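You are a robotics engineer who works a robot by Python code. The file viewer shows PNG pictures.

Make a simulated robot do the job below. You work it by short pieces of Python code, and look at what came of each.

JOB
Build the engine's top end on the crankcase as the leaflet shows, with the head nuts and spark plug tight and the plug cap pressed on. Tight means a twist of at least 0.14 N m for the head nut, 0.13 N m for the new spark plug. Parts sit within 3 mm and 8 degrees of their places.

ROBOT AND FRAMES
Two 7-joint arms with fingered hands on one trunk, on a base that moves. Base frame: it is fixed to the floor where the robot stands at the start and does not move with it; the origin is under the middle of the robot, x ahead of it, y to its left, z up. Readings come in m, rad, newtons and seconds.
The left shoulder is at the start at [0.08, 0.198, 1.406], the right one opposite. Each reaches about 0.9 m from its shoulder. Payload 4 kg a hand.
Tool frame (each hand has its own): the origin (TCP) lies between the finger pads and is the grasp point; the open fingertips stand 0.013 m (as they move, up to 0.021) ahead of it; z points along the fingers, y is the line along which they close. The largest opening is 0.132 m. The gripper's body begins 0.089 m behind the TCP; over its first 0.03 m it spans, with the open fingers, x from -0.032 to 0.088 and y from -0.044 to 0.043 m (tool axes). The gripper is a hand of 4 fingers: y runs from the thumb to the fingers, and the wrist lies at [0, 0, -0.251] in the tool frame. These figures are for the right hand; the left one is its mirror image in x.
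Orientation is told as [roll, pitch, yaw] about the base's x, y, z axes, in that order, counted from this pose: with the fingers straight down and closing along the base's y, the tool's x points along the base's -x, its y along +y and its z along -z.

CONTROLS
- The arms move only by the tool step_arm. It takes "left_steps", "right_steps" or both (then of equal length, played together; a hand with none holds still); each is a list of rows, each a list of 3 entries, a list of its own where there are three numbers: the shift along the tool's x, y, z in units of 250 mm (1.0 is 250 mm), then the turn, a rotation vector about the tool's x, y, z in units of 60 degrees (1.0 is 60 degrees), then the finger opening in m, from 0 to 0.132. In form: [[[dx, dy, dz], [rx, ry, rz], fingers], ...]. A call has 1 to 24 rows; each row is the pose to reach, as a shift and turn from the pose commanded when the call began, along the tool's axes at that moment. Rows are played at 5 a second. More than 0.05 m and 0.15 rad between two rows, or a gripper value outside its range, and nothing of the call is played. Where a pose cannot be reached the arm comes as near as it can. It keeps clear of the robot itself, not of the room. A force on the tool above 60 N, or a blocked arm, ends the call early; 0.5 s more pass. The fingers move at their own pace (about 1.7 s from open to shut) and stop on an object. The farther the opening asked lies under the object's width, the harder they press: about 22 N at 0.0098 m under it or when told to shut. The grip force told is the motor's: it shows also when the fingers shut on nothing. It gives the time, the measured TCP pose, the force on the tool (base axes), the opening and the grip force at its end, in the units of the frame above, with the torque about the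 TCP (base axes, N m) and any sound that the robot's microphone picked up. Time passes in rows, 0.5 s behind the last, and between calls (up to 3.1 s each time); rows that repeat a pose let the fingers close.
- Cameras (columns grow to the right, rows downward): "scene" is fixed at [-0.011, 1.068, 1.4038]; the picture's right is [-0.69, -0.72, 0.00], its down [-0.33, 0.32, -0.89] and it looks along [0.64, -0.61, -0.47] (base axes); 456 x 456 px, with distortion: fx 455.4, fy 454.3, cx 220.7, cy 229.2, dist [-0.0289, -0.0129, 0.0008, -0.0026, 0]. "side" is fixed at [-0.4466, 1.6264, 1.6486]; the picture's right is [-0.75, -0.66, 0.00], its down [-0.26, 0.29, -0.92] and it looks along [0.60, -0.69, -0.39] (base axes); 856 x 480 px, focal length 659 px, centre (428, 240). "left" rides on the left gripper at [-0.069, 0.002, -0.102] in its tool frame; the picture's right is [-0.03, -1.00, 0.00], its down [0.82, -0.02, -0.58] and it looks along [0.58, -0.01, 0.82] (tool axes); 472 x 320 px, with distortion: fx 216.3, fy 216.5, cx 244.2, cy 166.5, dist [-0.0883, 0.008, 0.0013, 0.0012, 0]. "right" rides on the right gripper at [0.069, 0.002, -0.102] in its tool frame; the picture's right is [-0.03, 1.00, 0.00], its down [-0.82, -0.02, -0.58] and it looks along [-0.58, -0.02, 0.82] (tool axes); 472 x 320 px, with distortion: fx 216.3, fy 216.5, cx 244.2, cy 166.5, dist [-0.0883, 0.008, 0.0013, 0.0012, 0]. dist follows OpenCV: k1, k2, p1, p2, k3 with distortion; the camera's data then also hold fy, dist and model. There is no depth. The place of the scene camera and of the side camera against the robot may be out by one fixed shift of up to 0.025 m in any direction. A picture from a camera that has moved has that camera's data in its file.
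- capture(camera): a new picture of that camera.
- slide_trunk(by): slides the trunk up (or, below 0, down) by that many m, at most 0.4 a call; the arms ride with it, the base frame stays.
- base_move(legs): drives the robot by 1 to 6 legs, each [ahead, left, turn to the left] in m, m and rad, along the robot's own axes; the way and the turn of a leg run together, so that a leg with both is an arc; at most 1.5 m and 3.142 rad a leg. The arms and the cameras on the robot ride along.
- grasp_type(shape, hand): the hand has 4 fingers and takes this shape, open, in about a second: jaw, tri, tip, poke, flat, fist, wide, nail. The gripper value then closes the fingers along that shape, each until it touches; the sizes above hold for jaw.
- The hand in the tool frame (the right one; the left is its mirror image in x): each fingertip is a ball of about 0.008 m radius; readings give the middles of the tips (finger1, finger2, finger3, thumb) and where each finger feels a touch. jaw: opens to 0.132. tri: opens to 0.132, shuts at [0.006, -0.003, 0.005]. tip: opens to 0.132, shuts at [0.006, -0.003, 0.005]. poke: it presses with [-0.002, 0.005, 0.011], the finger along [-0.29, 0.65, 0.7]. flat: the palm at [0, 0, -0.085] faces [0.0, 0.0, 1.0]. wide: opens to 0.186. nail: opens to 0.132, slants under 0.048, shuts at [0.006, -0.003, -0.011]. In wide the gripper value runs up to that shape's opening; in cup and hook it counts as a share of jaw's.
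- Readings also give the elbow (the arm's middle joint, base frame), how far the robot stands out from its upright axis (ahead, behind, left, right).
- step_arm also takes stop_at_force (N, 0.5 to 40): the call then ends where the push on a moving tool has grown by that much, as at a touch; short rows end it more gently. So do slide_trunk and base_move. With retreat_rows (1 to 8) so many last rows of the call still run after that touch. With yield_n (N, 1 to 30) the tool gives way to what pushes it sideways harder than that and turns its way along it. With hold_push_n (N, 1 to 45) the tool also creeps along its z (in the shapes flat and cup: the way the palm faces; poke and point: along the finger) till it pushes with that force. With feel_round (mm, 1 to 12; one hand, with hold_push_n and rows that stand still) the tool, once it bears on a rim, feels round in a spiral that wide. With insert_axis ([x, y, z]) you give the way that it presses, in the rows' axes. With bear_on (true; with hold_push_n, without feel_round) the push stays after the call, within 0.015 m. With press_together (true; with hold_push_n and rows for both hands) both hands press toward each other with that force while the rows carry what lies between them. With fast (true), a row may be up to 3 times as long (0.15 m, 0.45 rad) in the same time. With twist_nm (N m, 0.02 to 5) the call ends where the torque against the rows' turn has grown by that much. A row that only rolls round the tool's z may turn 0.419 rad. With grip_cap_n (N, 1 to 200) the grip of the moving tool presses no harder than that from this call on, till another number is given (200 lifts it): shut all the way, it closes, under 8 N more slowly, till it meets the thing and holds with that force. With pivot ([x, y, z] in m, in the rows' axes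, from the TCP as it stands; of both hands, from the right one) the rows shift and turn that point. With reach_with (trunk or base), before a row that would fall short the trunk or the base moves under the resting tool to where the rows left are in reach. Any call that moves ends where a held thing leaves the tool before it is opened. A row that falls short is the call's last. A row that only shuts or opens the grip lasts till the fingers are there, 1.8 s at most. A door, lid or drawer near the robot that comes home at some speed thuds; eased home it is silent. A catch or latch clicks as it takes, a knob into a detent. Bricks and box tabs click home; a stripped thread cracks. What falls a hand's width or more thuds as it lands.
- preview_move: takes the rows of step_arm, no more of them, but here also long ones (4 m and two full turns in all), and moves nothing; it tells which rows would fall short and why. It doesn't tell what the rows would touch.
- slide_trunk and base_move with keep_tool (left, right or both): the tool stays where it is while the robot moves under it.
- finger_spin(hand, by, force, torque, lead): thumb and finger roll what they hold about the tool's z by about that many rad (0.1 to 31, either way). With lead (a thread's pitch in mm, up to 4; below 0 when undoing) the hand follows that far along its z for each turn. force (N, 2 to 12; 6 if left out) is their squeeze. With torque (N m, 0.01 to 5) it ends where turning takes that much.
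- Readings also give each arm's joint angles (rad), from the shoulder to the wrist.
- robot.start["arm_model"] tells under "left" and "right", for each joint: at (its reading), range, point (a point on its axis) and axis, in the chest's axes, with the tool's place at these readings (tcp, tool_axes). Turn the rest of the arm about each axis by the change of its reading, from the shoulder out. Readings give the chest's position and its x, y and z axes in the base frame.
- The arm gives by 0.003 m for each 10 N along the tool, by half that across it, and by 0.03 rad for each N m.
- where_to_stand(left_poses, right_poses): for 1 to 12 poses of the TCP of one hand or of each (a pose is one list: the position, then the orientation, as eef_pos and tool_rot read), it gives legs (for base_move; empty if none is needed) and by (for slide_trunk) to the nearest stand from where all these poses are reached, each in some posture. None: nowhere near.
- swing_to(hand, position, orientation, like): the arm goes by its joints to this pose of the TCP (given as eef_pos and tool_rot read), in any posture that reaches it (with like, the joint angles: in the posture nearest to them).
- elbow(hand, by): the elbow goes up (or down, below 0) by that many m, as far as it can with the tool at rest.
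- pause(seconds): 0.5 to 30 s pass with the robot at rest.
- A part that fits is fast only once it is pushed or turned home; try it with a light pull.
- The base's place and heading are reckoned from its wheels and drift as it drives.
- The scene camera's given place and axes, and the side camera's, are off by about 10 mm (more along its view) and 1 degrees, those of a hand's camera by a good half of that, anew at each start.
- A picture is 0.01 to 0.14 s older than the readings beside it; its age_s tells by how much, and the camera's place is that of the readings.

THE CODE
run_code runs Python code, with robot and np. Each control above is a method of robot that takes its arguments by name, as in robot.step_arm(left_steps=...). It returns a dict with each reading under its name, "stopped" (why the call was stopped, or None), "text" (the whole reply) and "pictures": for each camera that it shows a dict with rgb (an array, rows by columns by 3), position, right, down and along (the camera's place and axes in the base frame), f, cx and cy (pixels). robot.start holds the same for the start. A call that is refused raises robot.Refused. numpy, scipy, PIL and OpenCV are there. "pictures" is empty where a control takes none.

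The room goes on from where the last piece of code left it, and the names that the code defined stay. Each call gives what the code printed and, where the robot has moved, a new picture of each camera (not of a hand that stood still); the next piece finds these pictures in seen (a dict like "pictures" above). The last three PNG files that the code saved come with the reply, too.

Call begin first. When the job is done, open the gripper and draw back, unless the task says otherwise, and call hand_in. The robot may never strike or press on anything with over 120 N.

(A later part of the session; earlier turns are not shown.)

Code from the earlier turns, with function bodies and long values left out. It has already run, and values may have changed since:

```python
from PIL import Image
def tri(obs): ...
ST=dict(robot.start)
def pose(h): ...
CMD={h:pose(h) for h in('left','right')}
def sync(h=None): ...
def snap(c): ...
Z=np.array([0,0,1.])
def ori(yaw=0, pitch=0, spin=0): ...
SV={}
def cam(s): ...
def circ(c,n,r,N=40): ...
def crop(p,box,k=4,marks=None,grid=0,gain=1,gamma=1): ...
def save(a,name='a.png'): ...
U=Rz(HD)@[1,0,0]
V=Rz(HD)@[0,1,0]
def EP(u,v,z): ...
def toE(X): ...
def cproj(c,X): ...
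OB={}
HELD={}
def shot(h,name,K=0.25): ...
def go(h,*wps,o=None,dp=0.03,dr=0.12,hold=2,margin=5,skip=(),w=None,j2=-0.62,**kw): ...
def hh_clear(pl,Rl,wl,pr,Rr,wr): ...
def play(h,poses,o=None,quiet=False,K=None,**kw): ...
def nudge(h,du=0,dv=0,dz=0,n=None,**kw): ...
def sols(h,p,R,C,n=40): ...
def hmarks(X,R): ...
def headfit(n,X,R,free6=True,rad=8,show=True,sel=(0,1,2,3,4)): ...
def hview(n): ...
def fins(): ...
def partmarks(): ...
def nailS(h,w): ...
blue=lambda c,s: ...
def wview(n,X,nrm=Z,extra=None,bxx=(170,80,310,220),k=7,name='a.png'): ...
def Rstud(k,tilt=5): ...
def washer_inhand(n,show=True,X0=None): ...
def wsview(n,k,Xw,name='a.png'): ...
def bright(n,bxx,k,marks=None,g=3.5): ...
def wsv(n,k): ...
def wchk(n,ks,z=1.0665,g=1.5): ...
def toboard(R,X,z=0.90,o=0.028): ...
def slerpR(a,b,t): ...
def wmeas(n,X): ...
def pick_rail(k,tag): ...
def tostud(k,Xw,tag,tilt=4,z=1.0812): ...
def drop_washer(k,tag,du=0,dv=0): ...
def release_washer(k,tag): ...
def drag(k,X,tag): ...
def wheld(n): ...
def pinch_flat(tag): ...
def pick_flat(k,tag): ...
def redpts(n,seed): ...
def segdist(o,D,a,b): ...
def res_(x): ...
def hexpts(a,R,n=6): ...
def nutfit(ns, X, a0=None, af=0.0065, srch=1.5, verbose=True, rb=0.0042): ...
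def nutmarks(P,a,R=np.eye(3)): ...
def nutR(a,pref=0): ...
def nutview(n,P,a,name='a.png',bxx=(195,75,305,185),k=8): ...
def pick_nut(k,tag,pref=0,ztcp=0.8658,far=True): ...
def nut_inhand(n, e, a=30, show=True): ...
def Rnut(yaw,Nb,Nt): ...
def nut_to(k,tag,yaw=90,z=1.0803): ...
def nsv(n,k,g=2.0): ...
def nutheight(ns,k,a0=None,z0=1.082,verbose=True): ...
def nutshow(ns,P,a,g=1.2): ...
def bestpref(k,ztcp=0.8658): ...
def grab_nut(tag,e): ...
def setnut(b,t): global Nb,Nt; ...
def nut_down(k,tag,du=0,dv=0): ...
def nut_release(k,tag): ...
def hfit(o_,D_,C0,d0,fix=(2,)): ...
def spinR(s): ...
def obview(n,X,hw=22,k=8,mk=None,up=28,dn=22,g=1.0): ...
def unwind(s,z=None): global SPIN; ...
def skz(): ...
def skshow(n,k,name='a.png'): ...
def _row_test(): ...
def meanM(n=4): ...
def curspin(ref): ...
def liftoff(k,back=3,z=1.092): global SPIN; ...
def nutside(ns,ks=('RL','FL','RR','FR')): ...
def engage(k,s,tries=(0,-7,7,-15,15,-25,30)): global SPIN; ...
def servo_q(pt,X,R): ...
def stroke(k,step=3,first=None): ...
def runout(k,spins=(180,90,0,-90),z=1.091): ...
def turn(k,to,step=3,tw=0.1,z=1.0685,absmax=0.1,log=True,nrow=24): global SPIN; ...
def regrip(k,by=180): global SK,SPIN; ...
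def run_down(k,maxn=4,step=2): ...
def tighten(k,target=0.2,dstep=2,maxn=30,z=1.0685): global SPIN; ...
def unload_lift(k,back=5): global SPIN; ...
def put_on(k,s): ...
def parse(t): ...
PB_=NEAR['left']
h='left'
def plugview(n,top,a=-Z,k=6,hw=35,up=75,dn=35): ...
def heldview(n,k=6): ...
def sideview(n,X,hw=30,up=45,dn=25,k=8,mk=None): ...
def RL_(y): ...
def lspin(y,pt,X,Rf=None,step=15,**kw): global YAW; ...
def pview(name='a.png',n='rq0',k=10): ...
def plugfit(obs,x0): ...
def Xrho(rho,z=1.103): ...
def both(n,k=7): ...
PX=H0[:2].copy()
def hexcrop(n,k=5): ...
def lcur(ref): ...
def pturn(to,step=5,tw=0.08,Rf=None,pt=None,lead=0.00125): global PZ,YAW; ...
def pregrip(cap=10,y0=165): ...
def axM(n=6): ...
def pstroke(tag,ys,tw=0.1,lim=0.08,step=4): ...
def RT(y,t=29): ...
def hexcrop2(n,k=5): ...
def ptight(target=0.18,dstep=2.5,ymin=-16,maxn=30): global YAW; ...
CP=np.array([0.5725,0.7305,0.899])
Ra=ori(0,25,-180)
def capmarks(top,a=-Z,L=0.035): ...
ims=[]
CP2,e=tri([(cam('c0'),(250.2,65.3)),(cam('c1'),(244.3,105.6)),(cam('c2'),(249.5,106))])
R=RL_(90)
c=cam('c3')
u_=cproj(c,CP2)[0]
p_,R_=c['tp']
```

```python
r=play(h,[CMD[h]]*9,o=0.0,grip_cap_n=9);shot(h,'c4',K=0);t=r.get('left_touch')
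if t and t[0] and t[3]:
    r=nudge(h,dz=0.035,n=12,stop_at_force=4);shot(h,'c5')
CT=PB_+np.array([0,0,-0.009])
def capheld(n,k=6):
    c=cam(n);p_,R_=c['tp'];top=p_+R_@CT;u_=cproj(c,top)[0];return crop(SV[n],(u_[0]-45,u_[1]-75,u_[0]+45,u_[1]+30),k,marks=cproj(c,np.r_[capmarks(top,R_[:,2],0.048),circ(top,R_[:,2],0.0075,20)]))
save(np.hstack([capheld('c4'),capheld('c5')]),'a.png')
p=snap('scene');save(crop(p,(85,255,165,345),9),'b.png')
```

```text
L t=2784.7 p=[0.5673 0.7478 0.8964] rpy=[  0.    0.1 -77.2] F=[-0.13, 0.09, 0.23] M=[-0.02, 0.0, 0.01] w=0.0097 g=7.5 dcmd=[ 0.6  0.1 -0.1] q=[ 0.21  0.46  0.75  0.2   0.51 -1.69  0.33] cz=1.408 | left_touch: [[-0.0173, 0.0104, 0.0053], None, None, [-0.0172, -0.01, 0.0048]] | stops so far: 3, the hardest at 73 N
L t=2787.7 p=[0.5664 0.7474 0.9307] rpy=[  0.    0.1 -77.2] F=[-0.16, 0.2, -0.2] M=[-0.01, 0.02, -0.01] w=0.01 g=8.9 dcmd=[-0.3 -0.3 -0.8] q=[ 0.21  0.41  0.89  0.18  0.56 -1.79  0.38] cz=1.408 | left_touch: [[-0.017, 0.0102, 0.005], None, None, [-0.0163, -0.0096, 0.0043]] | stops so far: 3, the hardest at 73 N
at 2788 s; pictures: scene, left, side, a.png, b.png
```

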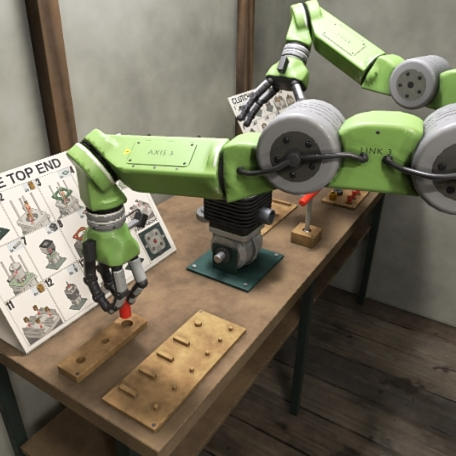

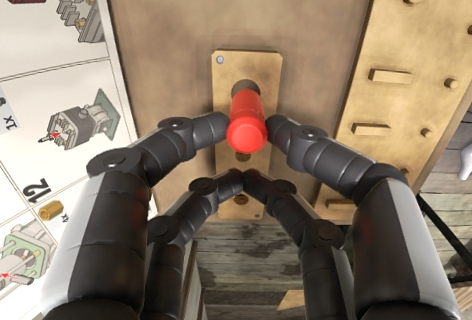

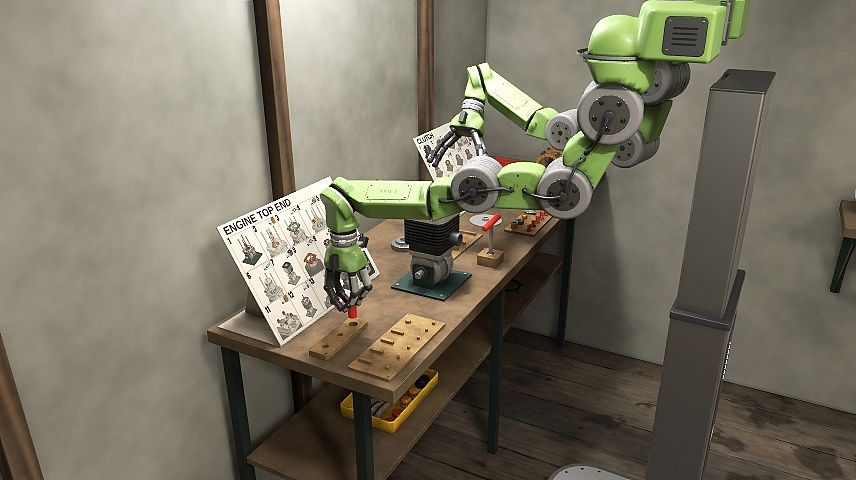

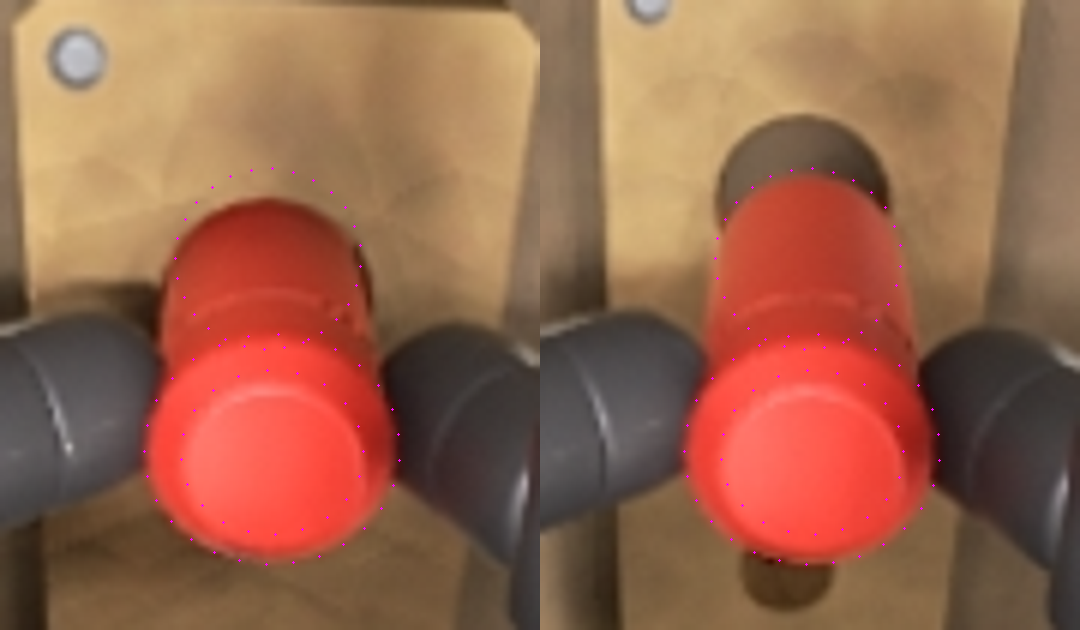

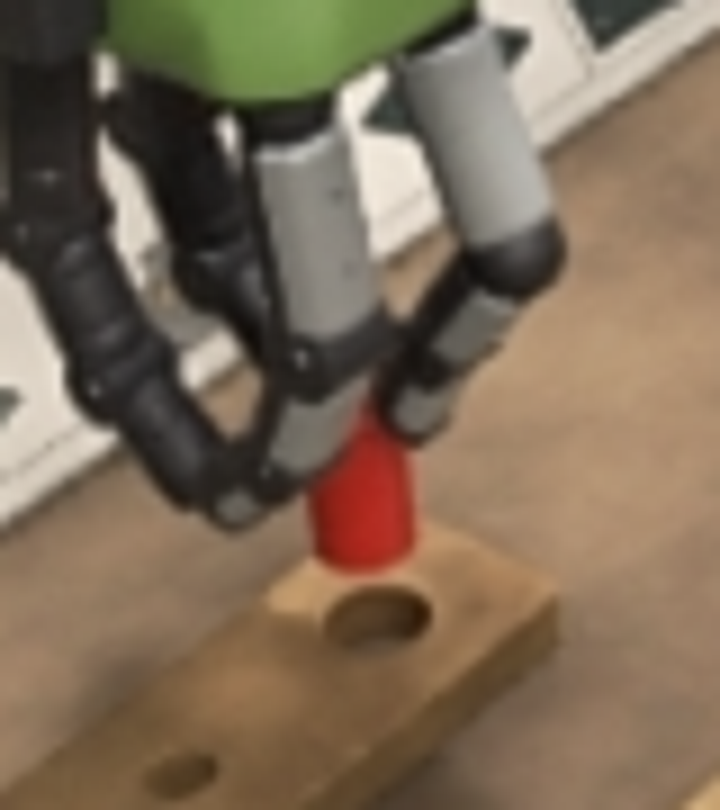

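```python
HELD['left']=np.array([[-0.018,0,0.0052+d,0.0105] for d in(0.01,0.02,0.029)]);CB=np.array([-0.0174,0.0,0.0442])
pr,Rr=EP(0,-0.12,1.105),ori(90,40,0)
print([hh_clear(np.r_[PX,1.09]-RL_(y)@CB,RL_(y),0.04,pr,Rr,0.132) for y in(90,0)])
sync('right');go('right',(pr,Rr),quiet=True)
R=RL_(90)
go('left',(np.r_[CP2[:2],1.0]-R@PB_,R),(EP(0.01,0.17,1.14)-R@CB,R),(np.r_[PX,1.14]-R@CB,R),dp=0.025)
servo_q(CB,np.r_[PX,1.131],R);shot(h,'c6')
def capside(n,k=9):
    sync('right');shot('right',n);p_,R_=pose('left');b=p_+R_@CB;print('cap bottom',((toE(b)-toE(np.r_[PX,1.123]))*1000).round(1))
    return sideview(n,np.r_[PX,1.123],up=55,dn=50,hw=22,k=7,mk=np.r_[circ(b,Z,0.0105,20),circ(np.r_[PX,1.123],Z,0.003,10)])
a1=capside('cr0');a2=capheld('c6',7);save(np.hstack([a1,a2]),'a.png');print(ST['left_touch'])
```

```text
[89.4, 62.0]
  pred q [-0.38  0.5   1.41  0.07  1.06 -2.59  1.46] err 0.0
L t=2794.8 p=[0.5852 0.4398 1.1833] rpy=[  0.2  -0.5 -77.1] F=[0.16, -0.06, 0.13] M=[0.0, -0.01, -0.01] w=0.01 g=9.0 dcmd=[ 0.   1.2 -0.9] q=[-0.37  0.5   1.44  0.02  1.03 -2.55  1.42] cz=1.409 | left_touch: [[-0.0173, 0.0106, 0.005], None, None, [-0.0174, -0.0102, 0.0041]] | stops so far: 3, the hardest at 73 N
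cap bottom [0.7 0.9 8.1]
[[-0.0169, 0.0097, 0.0062], None, None, [-0.0168, -0.0097, 0.0041]]
at 2796 s; pictures: scene, right, left, side, a.png
```

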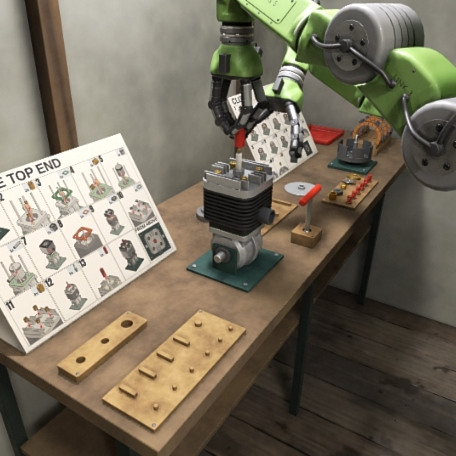

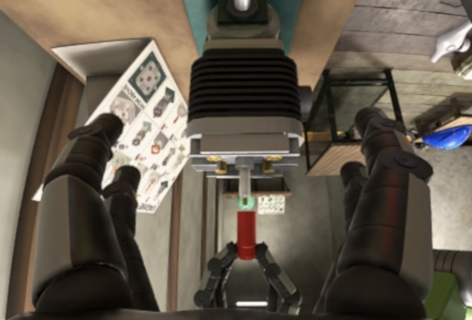

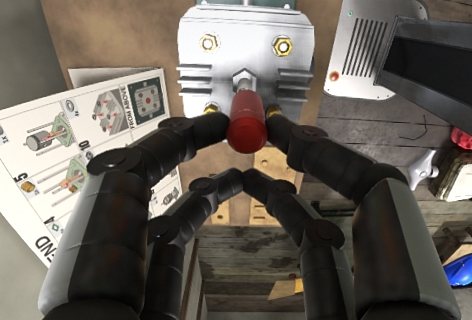

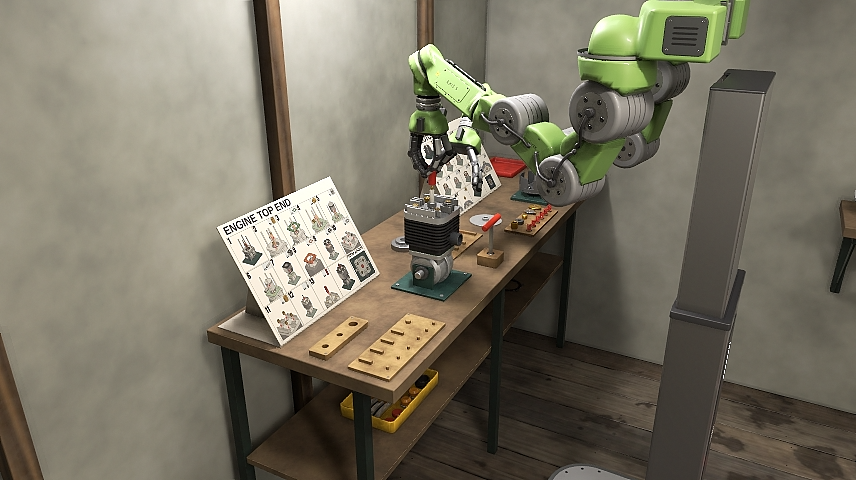

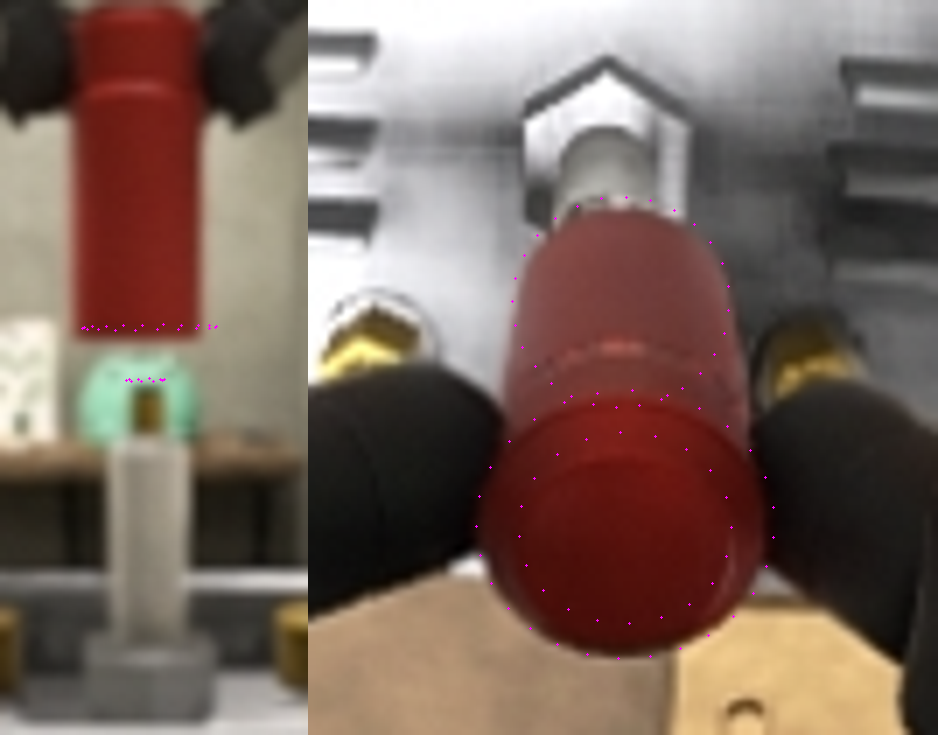

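```python
CB=np.array([-0.0169,0.0,0.0445]);CT=np.array([-0.0169,0,-0.004])
def capleft(n,k=7):
    shot('left',n,K=0);c=cam(n);p_,R_=c['tp'];top=p_+R_@CT
    mk=np.r_[circ(top,R_[:,2],0.0075,16),circ(top+R_[:,2]*0.0485,R_[:,2],0.010,24),circ(np.r_[PX,1.0805],Z,0.0121,36),circ(np.r_[PX,1.0805],Z,0.006,18)]
    return crop(SV[n],(205,55,290,160),k,marks=cproj(c,mk),gamma=0.75)
sync('left');nudge(h,du=0.0012,dv=-0.0008,dz=-0.006,n=4,quiet=True,K=0)
a1=capside('cr1');a2=capleft('c7');save(np.hstack([a1,a2]),'a.png')
```

```text
cap bottom [1.3 0.9 4.8]
at 2798 s; pictures: scene, left, side, a.png
```

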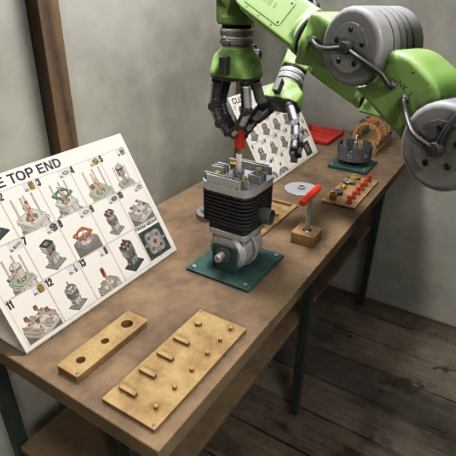

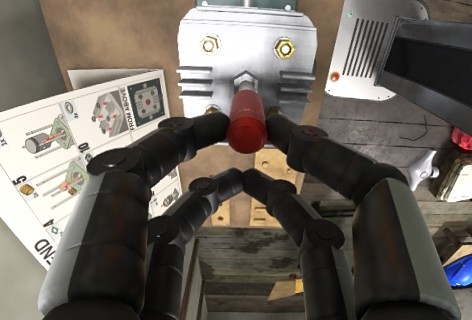

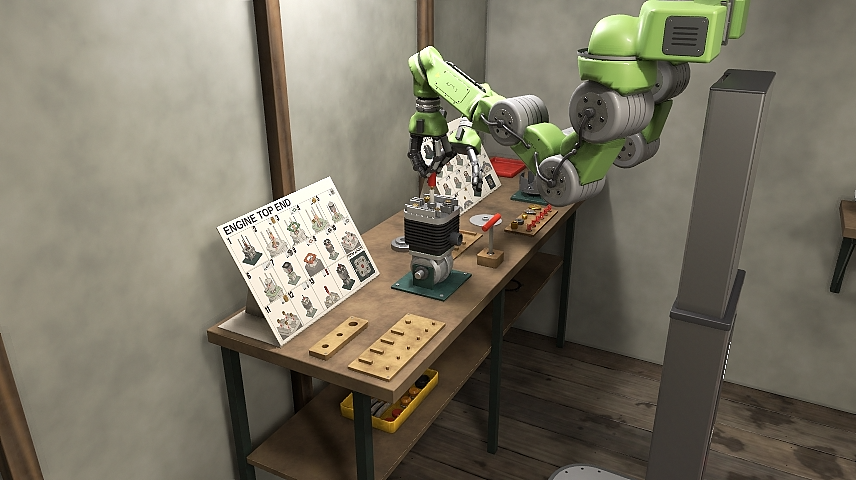

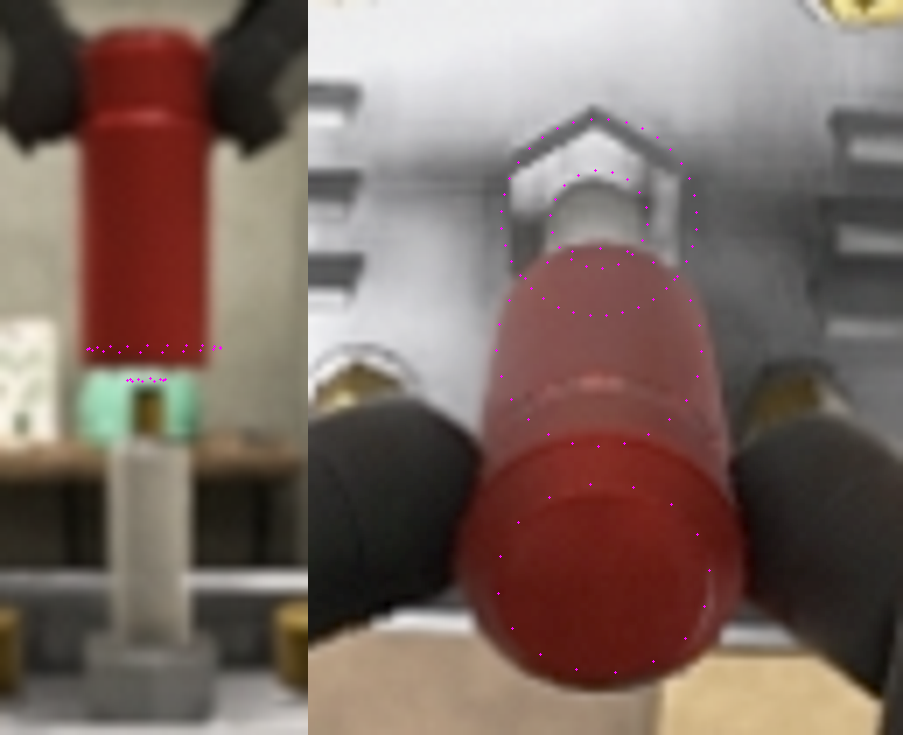

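```python
nudge(h,du=0.0002,dz=-0.0085,n=8,quiet=True,K=0,stop_at_force=1.5)
a1=capside('cr2');a2=capleft('c8');save(np.hstack([a1,a2]),'a.png');print(ST['left_touch'],ST['left_force'])
```

```text
cap bottom [ 0.1  0.1 -6.3]
[[-0.0172, 0.0096, 0.0049], None, None, [-0.0178, -0.0102, 0.0044]] [0.2, 0.2, -0.1]
at 2800 s; pictures: scene, left, side, a.png
```

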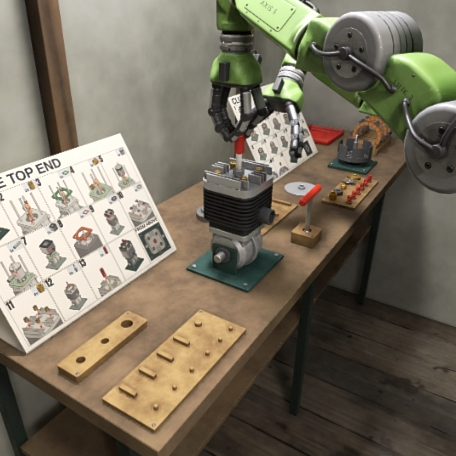

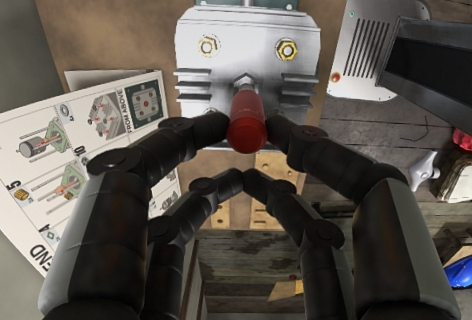

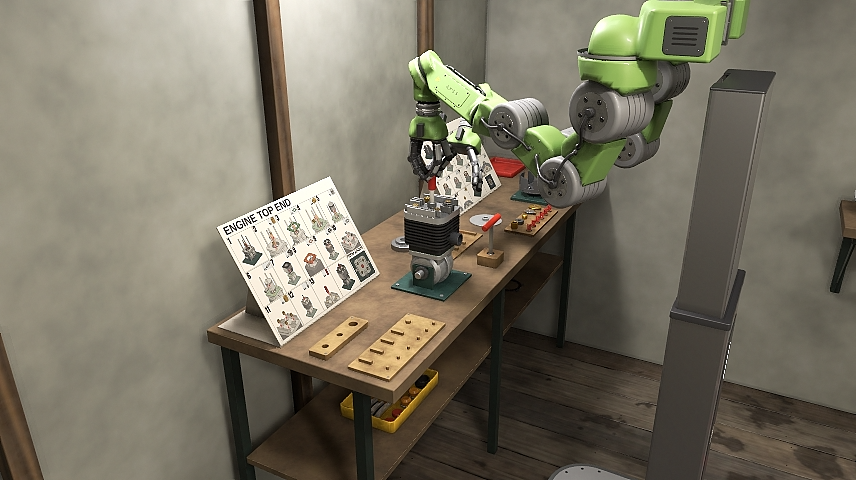

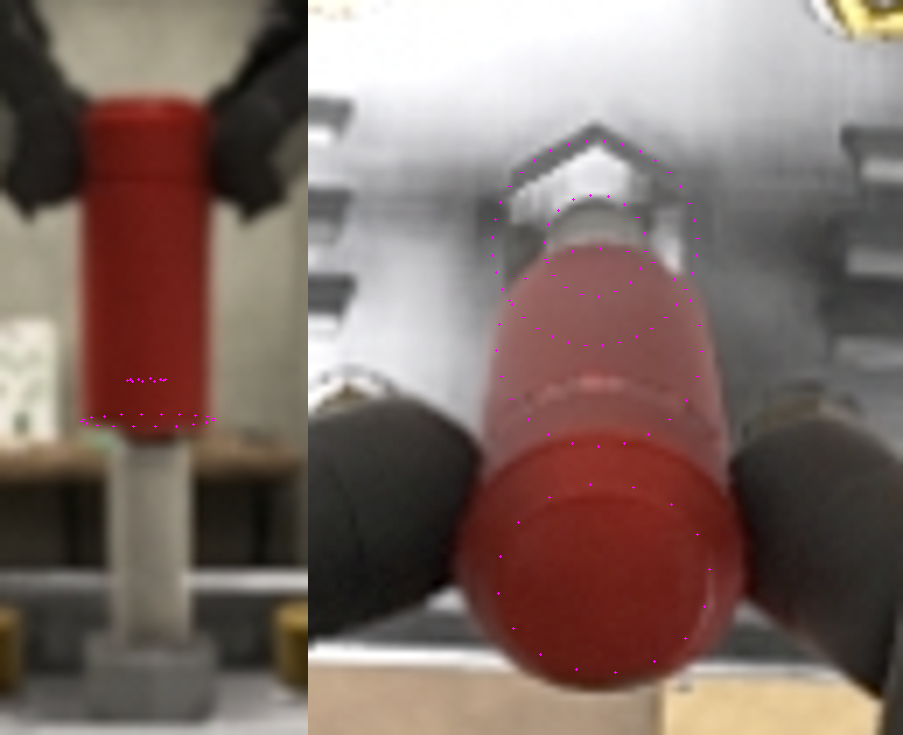

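```python
r=nudge(h,du=0.0001,dz=-0.004,n=6,K=0,stop_at_force=1.2)
a1=capside('cr3');a2=capleft('c9');save(np.hstack([a1,a2]),'a.png')
```

```text
L t=2801.7 p=[0.5872 0.4385 1.1597] rpy=[ -0.2  -0.1 -77.1] F=[-0.05, -0.03, -0.14] M=[0.02, 0.0, 0.0] w=0.01 g=9.0 dcmd=[-0.2 -0.8  2.9] q=[-0.38  0.46  1.41  0.06  0.98 -2.5   1.39] cz=1.409 | left_touch: [[-0.0167, 0.0097, 0.006], None, None, [-0.0164, -0.0101, 0.0039]] | stops so far: 3, the hardest at 73 N
cap bottom [ 1.8 -0.1 -7.8]
at 2802 s; pictures: scene, side, a.png
```

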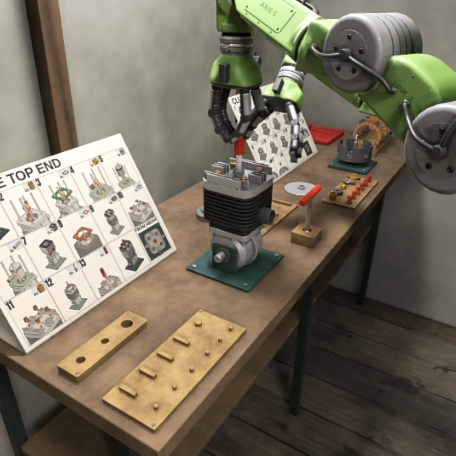

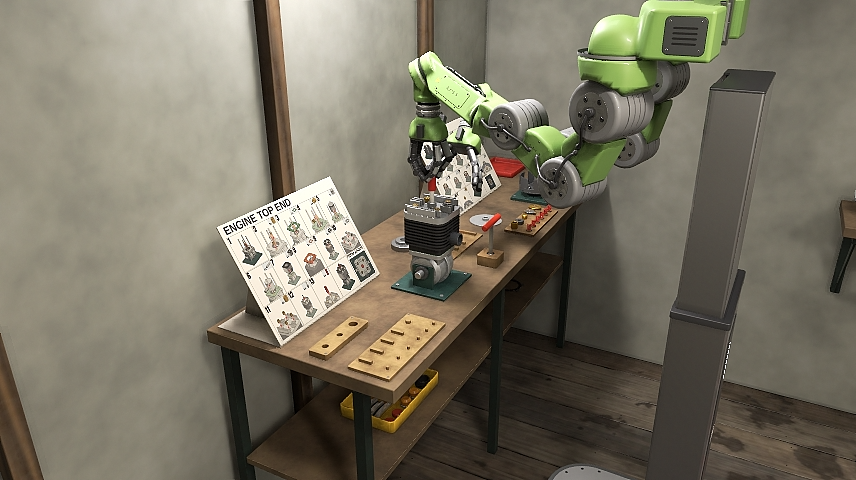

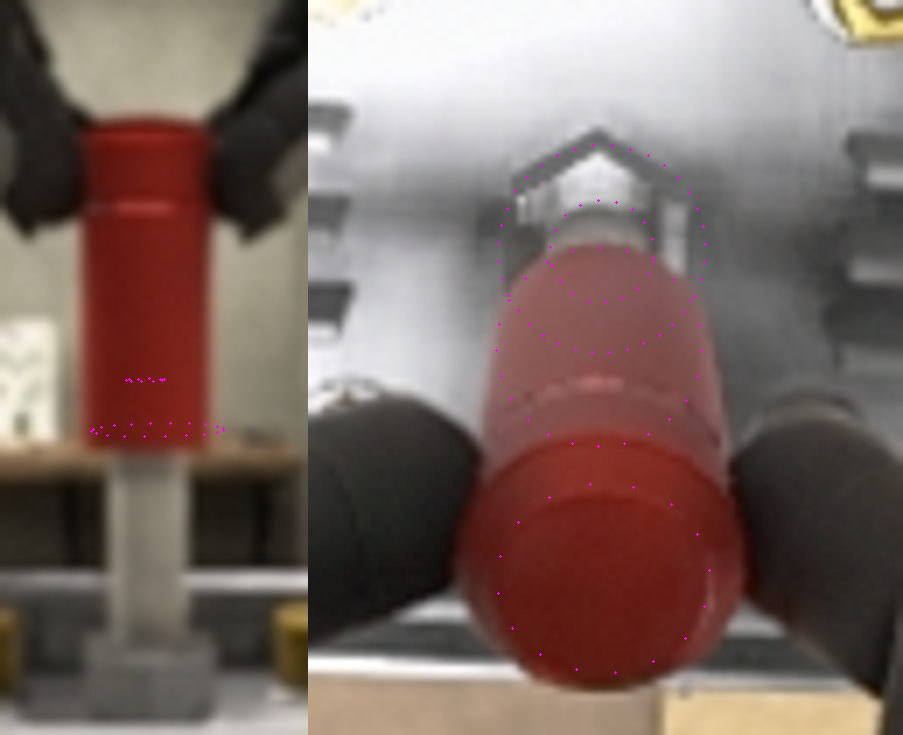

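```python
r=nudge(h,dz=-0.006,n=8,K=0,stop_at_force=1.2)
a1=capside('cr4');a2=capleft('c10');save(np.hstack([a1,a2]),'a.png')
```

```text
L t=2803.9 p=[0.5859 0.4384 1.1529] rpy=[ -0.2  -0.1 -77.1] F=[-0.34, 0.02, -0.08] M=[0.02, 0.02, -0.04] w=0.01 g=9.7 dcmd=[-1.5 -0.9  2.1] q=[-0.38  0.44  1.4   0.08  0.97 -2.48  1.38] cz=1.409 | left_touch: [[-0.0167, 0.01, 0.005], None, None, [-0.0166, -0.0111, 0.0045]] | stops so far: 3, the hardest at 73 N
cap bottom [  0.5   0.1 -14.6]
at 2804 s; pictures: scene, left, side, a.png
```

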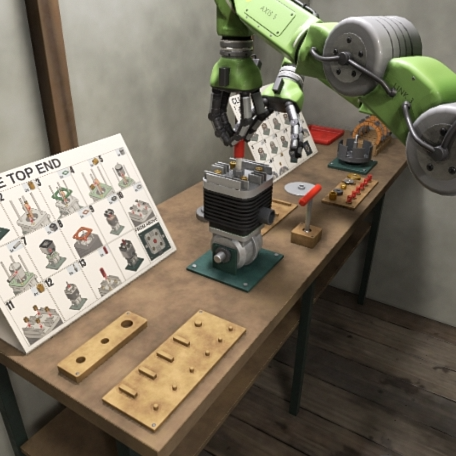

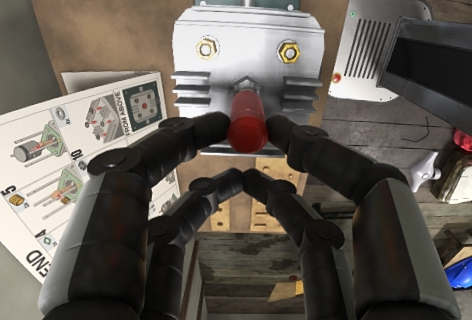

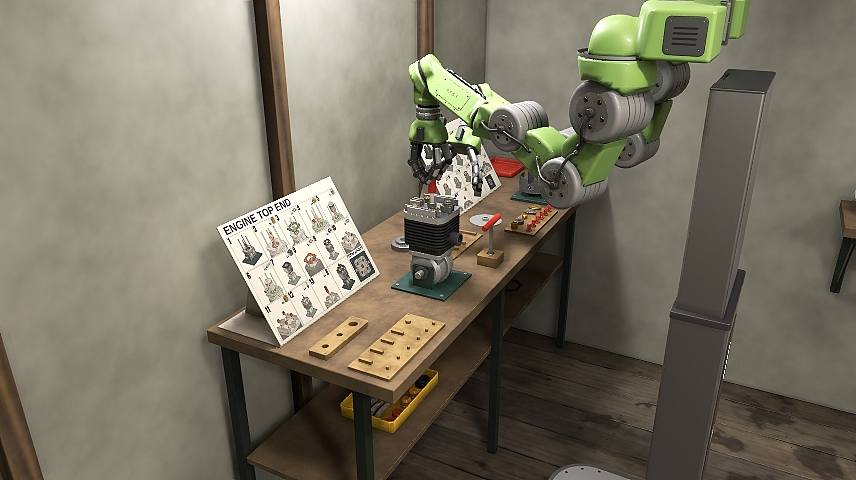

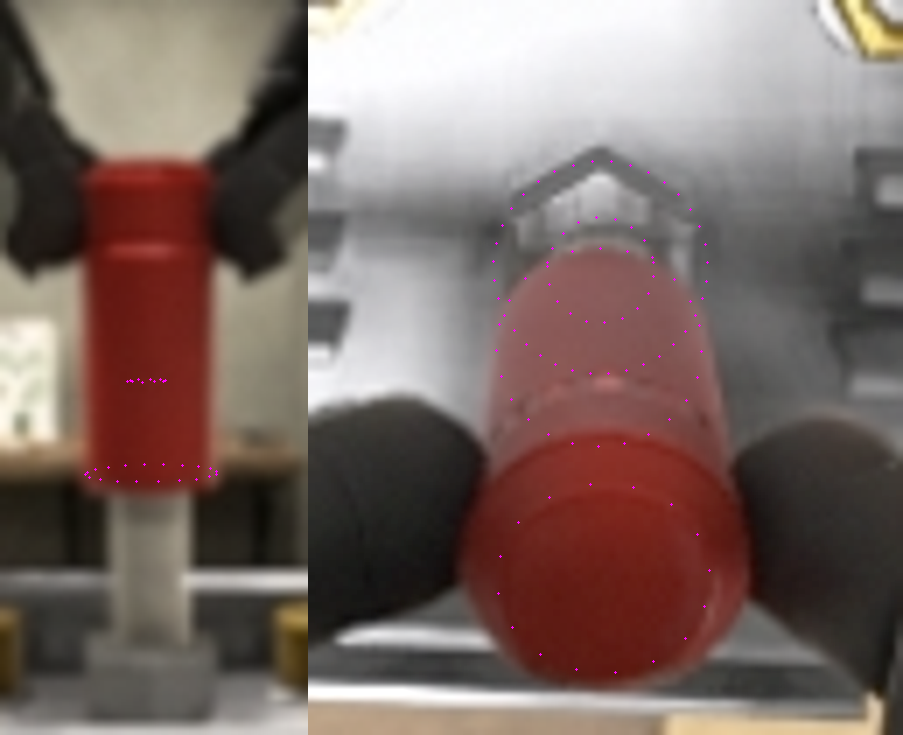

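```python
r=nudge(h,du=-0.0002,dz=-0.010,n=12,K=0,stop_at_force=2)
a1=capside('cr5');a2=capleft('c11');save(np.hstack([a1,a2]),'a.png')
```

```text
L t=2806.9 p=[0.5852 0.4388 1.1417] rpy=[ -0.2  -0.1 -77.1] F=[-0.01, -0.06, 0.28] M=[0.03, -0.01, 0.02] w=0.01 g=9.2 dcmd=[-2.  -0.4  0.9] q=[-0.38  0.42  1.39  0.1   0.96 -2.46  1.36] cz=1.409 | left_touch: [[-0.0167, 0.0096, 0.0051], None, None, [-0.0166, -0.0111, 0.0038]] | stops so far: 3, the hardest at 73 N
cap bottom [ -0.1   0.7 -25.8]
at 2807 s; pictures: scene, left, side, a.png
```

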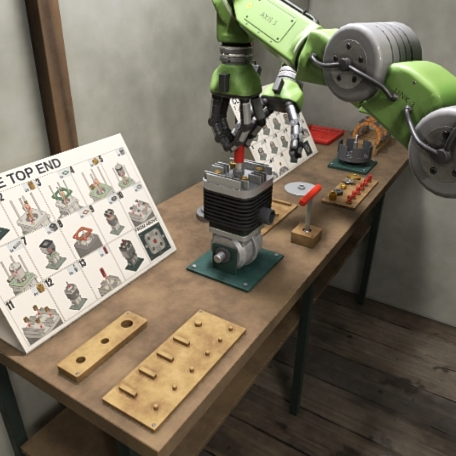

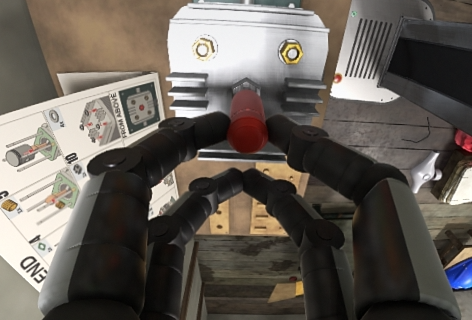

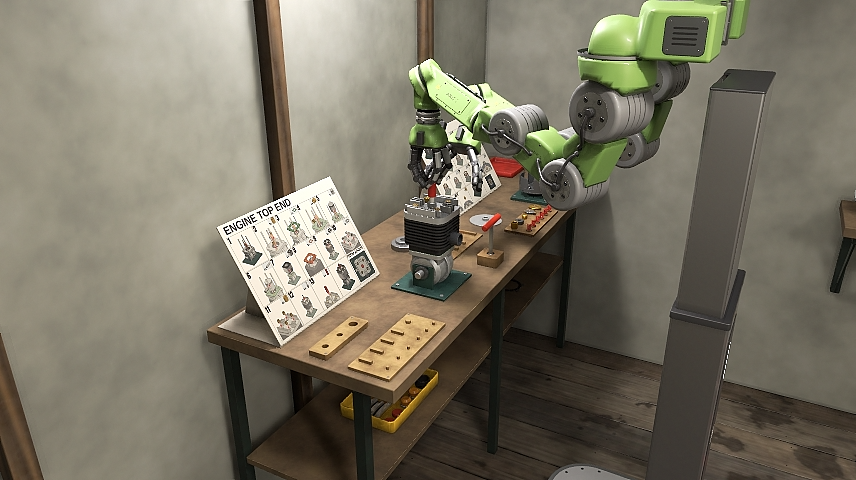

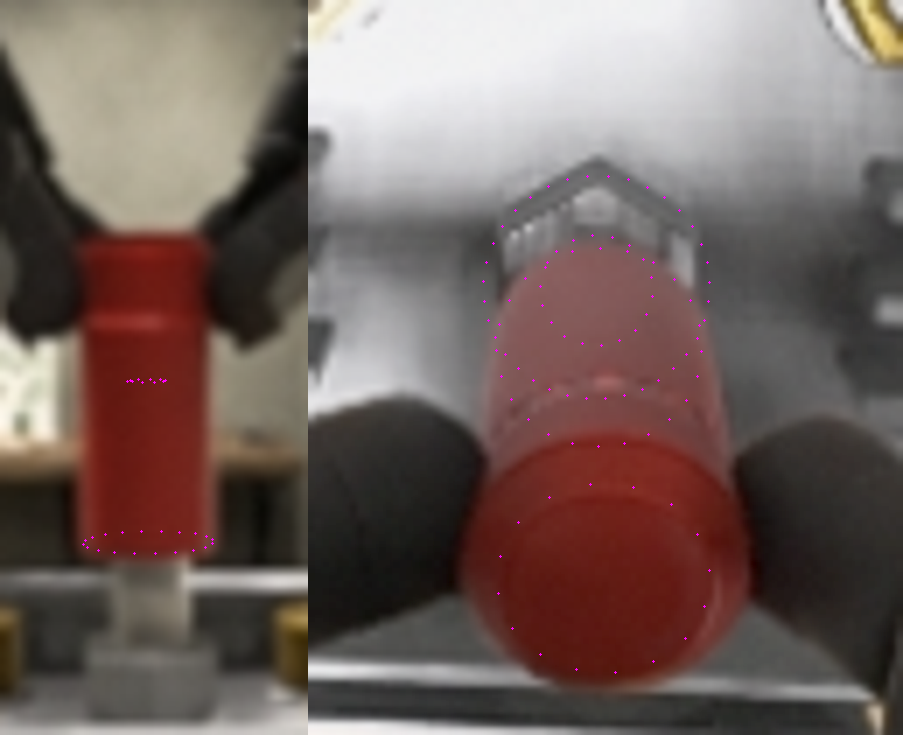

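```python
r=nudge(h,du=0.0004,dz=-0.015,n=18,K=0,stop_at_force=3);print(r['text'].split('\n')[-3:])
a1=capside('cr6');a2=capleft('c12');save(np.hstack([a1,a2]),'a.png')
```

```text
L t=2810.6 p=[0.5859 0.4386 1.1305] rpy=[ -0.2  -0.1 -77.1] F=[-0.5, 0.7, 2.0] M=[0.01, 0.02, -0.01] w=0.009 g=9.1 dcmd=[-1.7 -0.7  4.7] q=[-0.38  0.4   1.37  0.12  0.93 -2.43  1.34] cz=1.409 STOP: stopped in row 16 (left hand): the force on the tool changed by as much as was asked; the commanded pose now lies on the row's line, as far along as the tool got | left_touch: [[-0.0171, 0.0102, 0.0041], None, None, [-0.0166, -0.0114, 0.0047]] | stops so far: 3, the hardest at 73 N
['chest axes: [[0.9803, 0.1975, -0.0029], [-0.1975, 0.9803, 0.0008], [0.003, -0.0002, 1.0]]', 'stops so far: 3, the hardest at 73 N', "stopped in row 16 (left hand): the force on the tool changed by as much as was asked; the commanded pose now lies on the row's line, as far along as the tool got"]
cap bottom [  0.6   0.3 -37. ]
at 2811 s; pictures: scene, left, side, a.png
```

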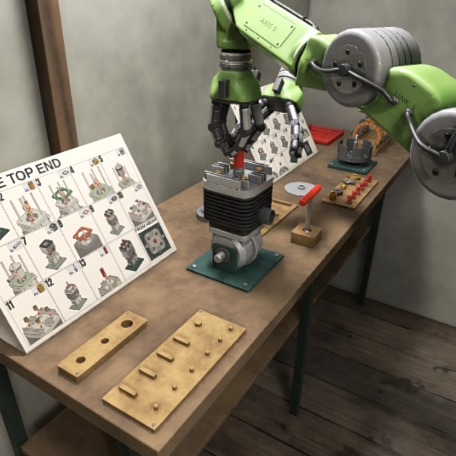

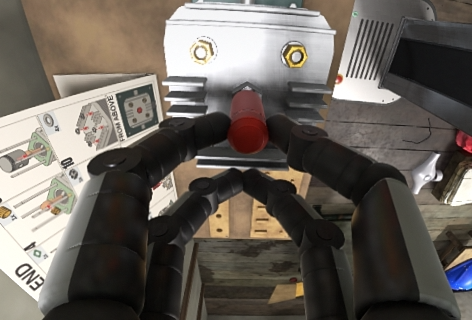

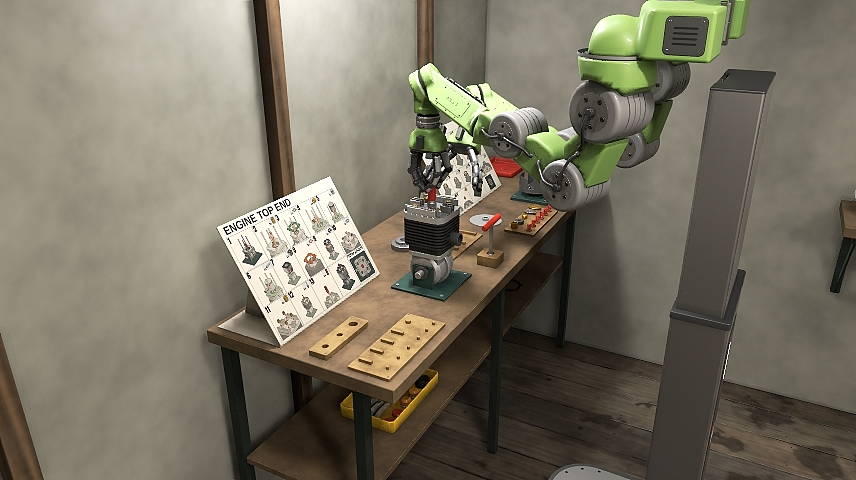

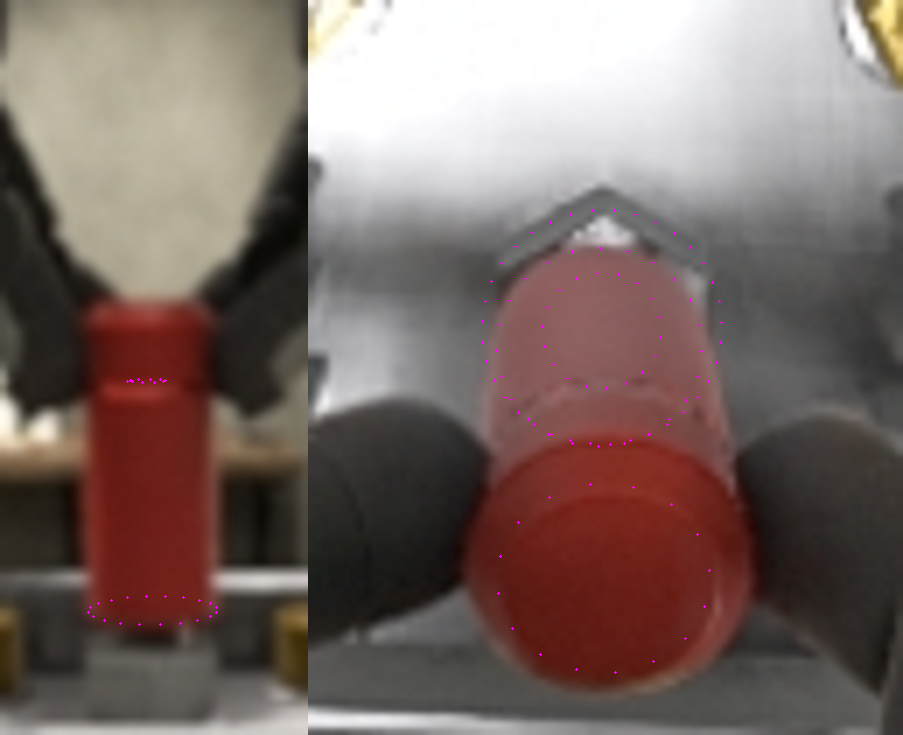

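```python
sync('left');play(h,[CMD[h]]*6,o=0.04,quiet=True);HELD['left']=None
R=RL_(90);nudge(h,dz=0.03,n=8,quiet=True,stop_at_force=3)
def capside2(n,k=8):
    sync('right');shot('right',n);u_=cproj(cam(n),np.r_[PX,1.105])[0]
    return crop(SV[n],(int(u_[0])-22,int(u_[1])-40,int(u_[0])+22,int(u_[1])+50),k)[::-1,::-1]
a1=capside2('cr7')
play(h,[CMD[h]]*7,o=0.0,grip_cap_n=200,quiet=True)
servo_q(PB_,np.r_[PX,1.148]+0.0004*U+0.0004*V,R)
r=nudge(h,dz=-0.009,n=10,K=0,stop_at_force=3);a2=capside2('cr8');save(np.hstack([a1,a2]),'a.png');print(ST['left_fingertips'])
```

```text
L t=2821.4 p=[0.5846 0.4388 1.1511] rpy=[  0.2   0.3 -77.1] F=[-1.1, -0.7, -0.1] M=[0.05, 0.0, 0.02] w=0.0002 g=22.2 dcmd=[-0.5 -0.9  6.6] q=[-0.38  0.43  1.42  0.07  0.95 -2.46  1.36] cz=1.409 STOP: stopped in row 6 (left hand): the force on the tool changed by as much as was asked; the commanded pose now lies on the row's line, as far along as the tool got | stops so far: 3, the hardest at 73 N
[[-0.0183, 0.0058, 0.0048], [0.0182, 0.0058, 0.005], [0.0179, -0.0025, 0.0048], [-0.0177, -0.0025, 0.0054]]
at 2821 s; pictures: scene, left, side, a.png
```

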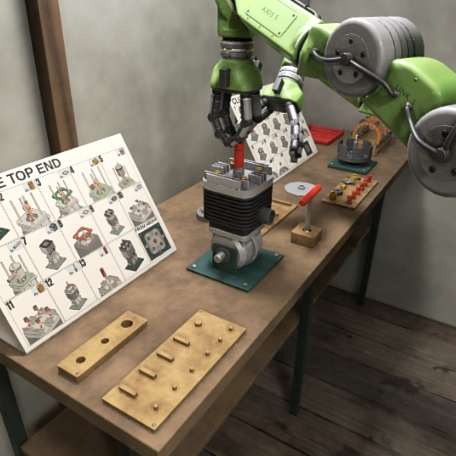

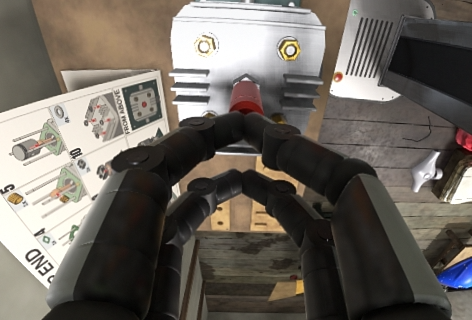

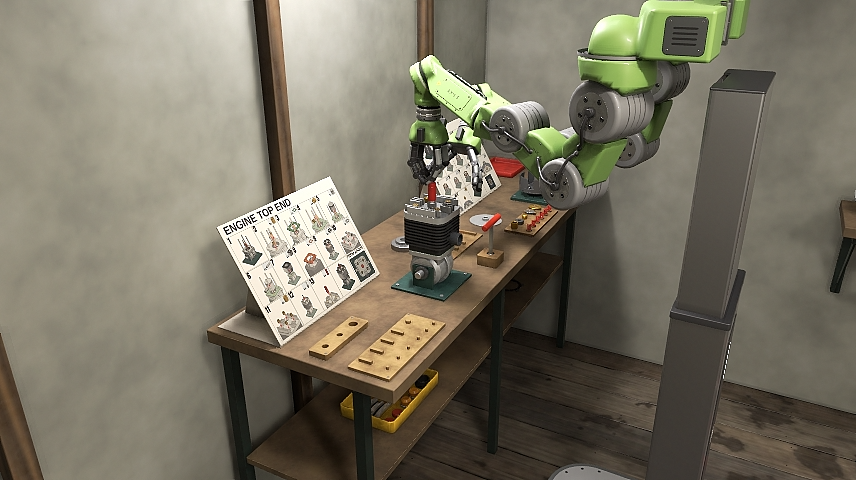

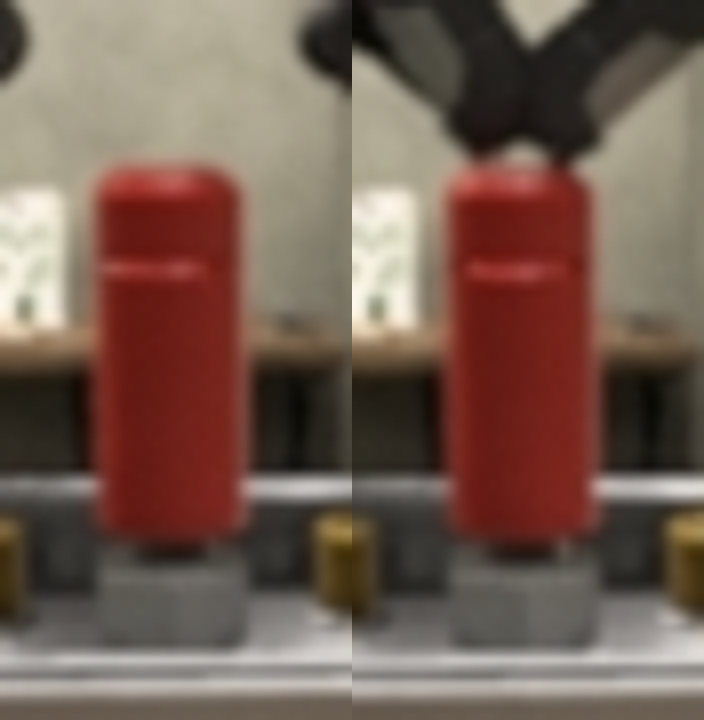

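```python
def sounds(r):return [l for l in r['text'].split('\n') if any(w in l.lower() for w in('sound','heard','click','crack','micro','thud'))]
ims=[]
for i in range(8):
    r=nudge(h,dz=-0.001,n=1,K=0,quiet=True);F=r.get('left_mean force',r['left_force']);print(i,round(pose(h)[0][2],4),F,np.round(r['left_fingertips'][0],4),np.round(r['left_fingertips'][3],4),sounds(r))
    if i%2:ims.append(capside2('cs',6))
    if F[2]>16 or sounds(r) or r['stopped']:break
ims.append(capside2('cs',6));save(np.hstack(ims),'a.png')
```

```text
0 1.1507 [-0.61, 0.01, 1.46] [-0.0183  0.0058  0.0048] [-0.0177 -0.0025  0.0054] []
1 1.1506 [0.19, 0.07, 3.22] [-0.0183  0.0058  0.0048] [-0.0177 -0.0025  0.0054] []
2 1.1503 [0.04, -0.48, 4.93] [-0.0183  0.0058  0.0048] [-0.0177 -0.0025  0.0054] []
3 1.1502 [0.07, -1.17, 6.83] [-0.0183  0.0058  0.0048] [-0.0177 -0.0025  0.0054] []
4 1.1504 [-0.87, -1.01, 8.18] [-0.0183  0.0058  0.0048] [-0.0177 -0.0025  0.0054] []
5 1.1503 [-0.1, -0.13, 9.54] [-0.0183  0.0058  0.0048] [-0.0177 -0.0025  0.0054] []
6 1.1503 [-0.01, -0.23, 9.84] [-0.0183  0.0058  0.0048] [-0.0177 -0.0025  0.0054] []
7 1.1503 [-0.16, 0.14, 11.73] [-0.0183  0.0058  0.0048] [-0.0177 -0.0025  0.0054] []
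at 2827 s; pictures: scene, side, a.png
```

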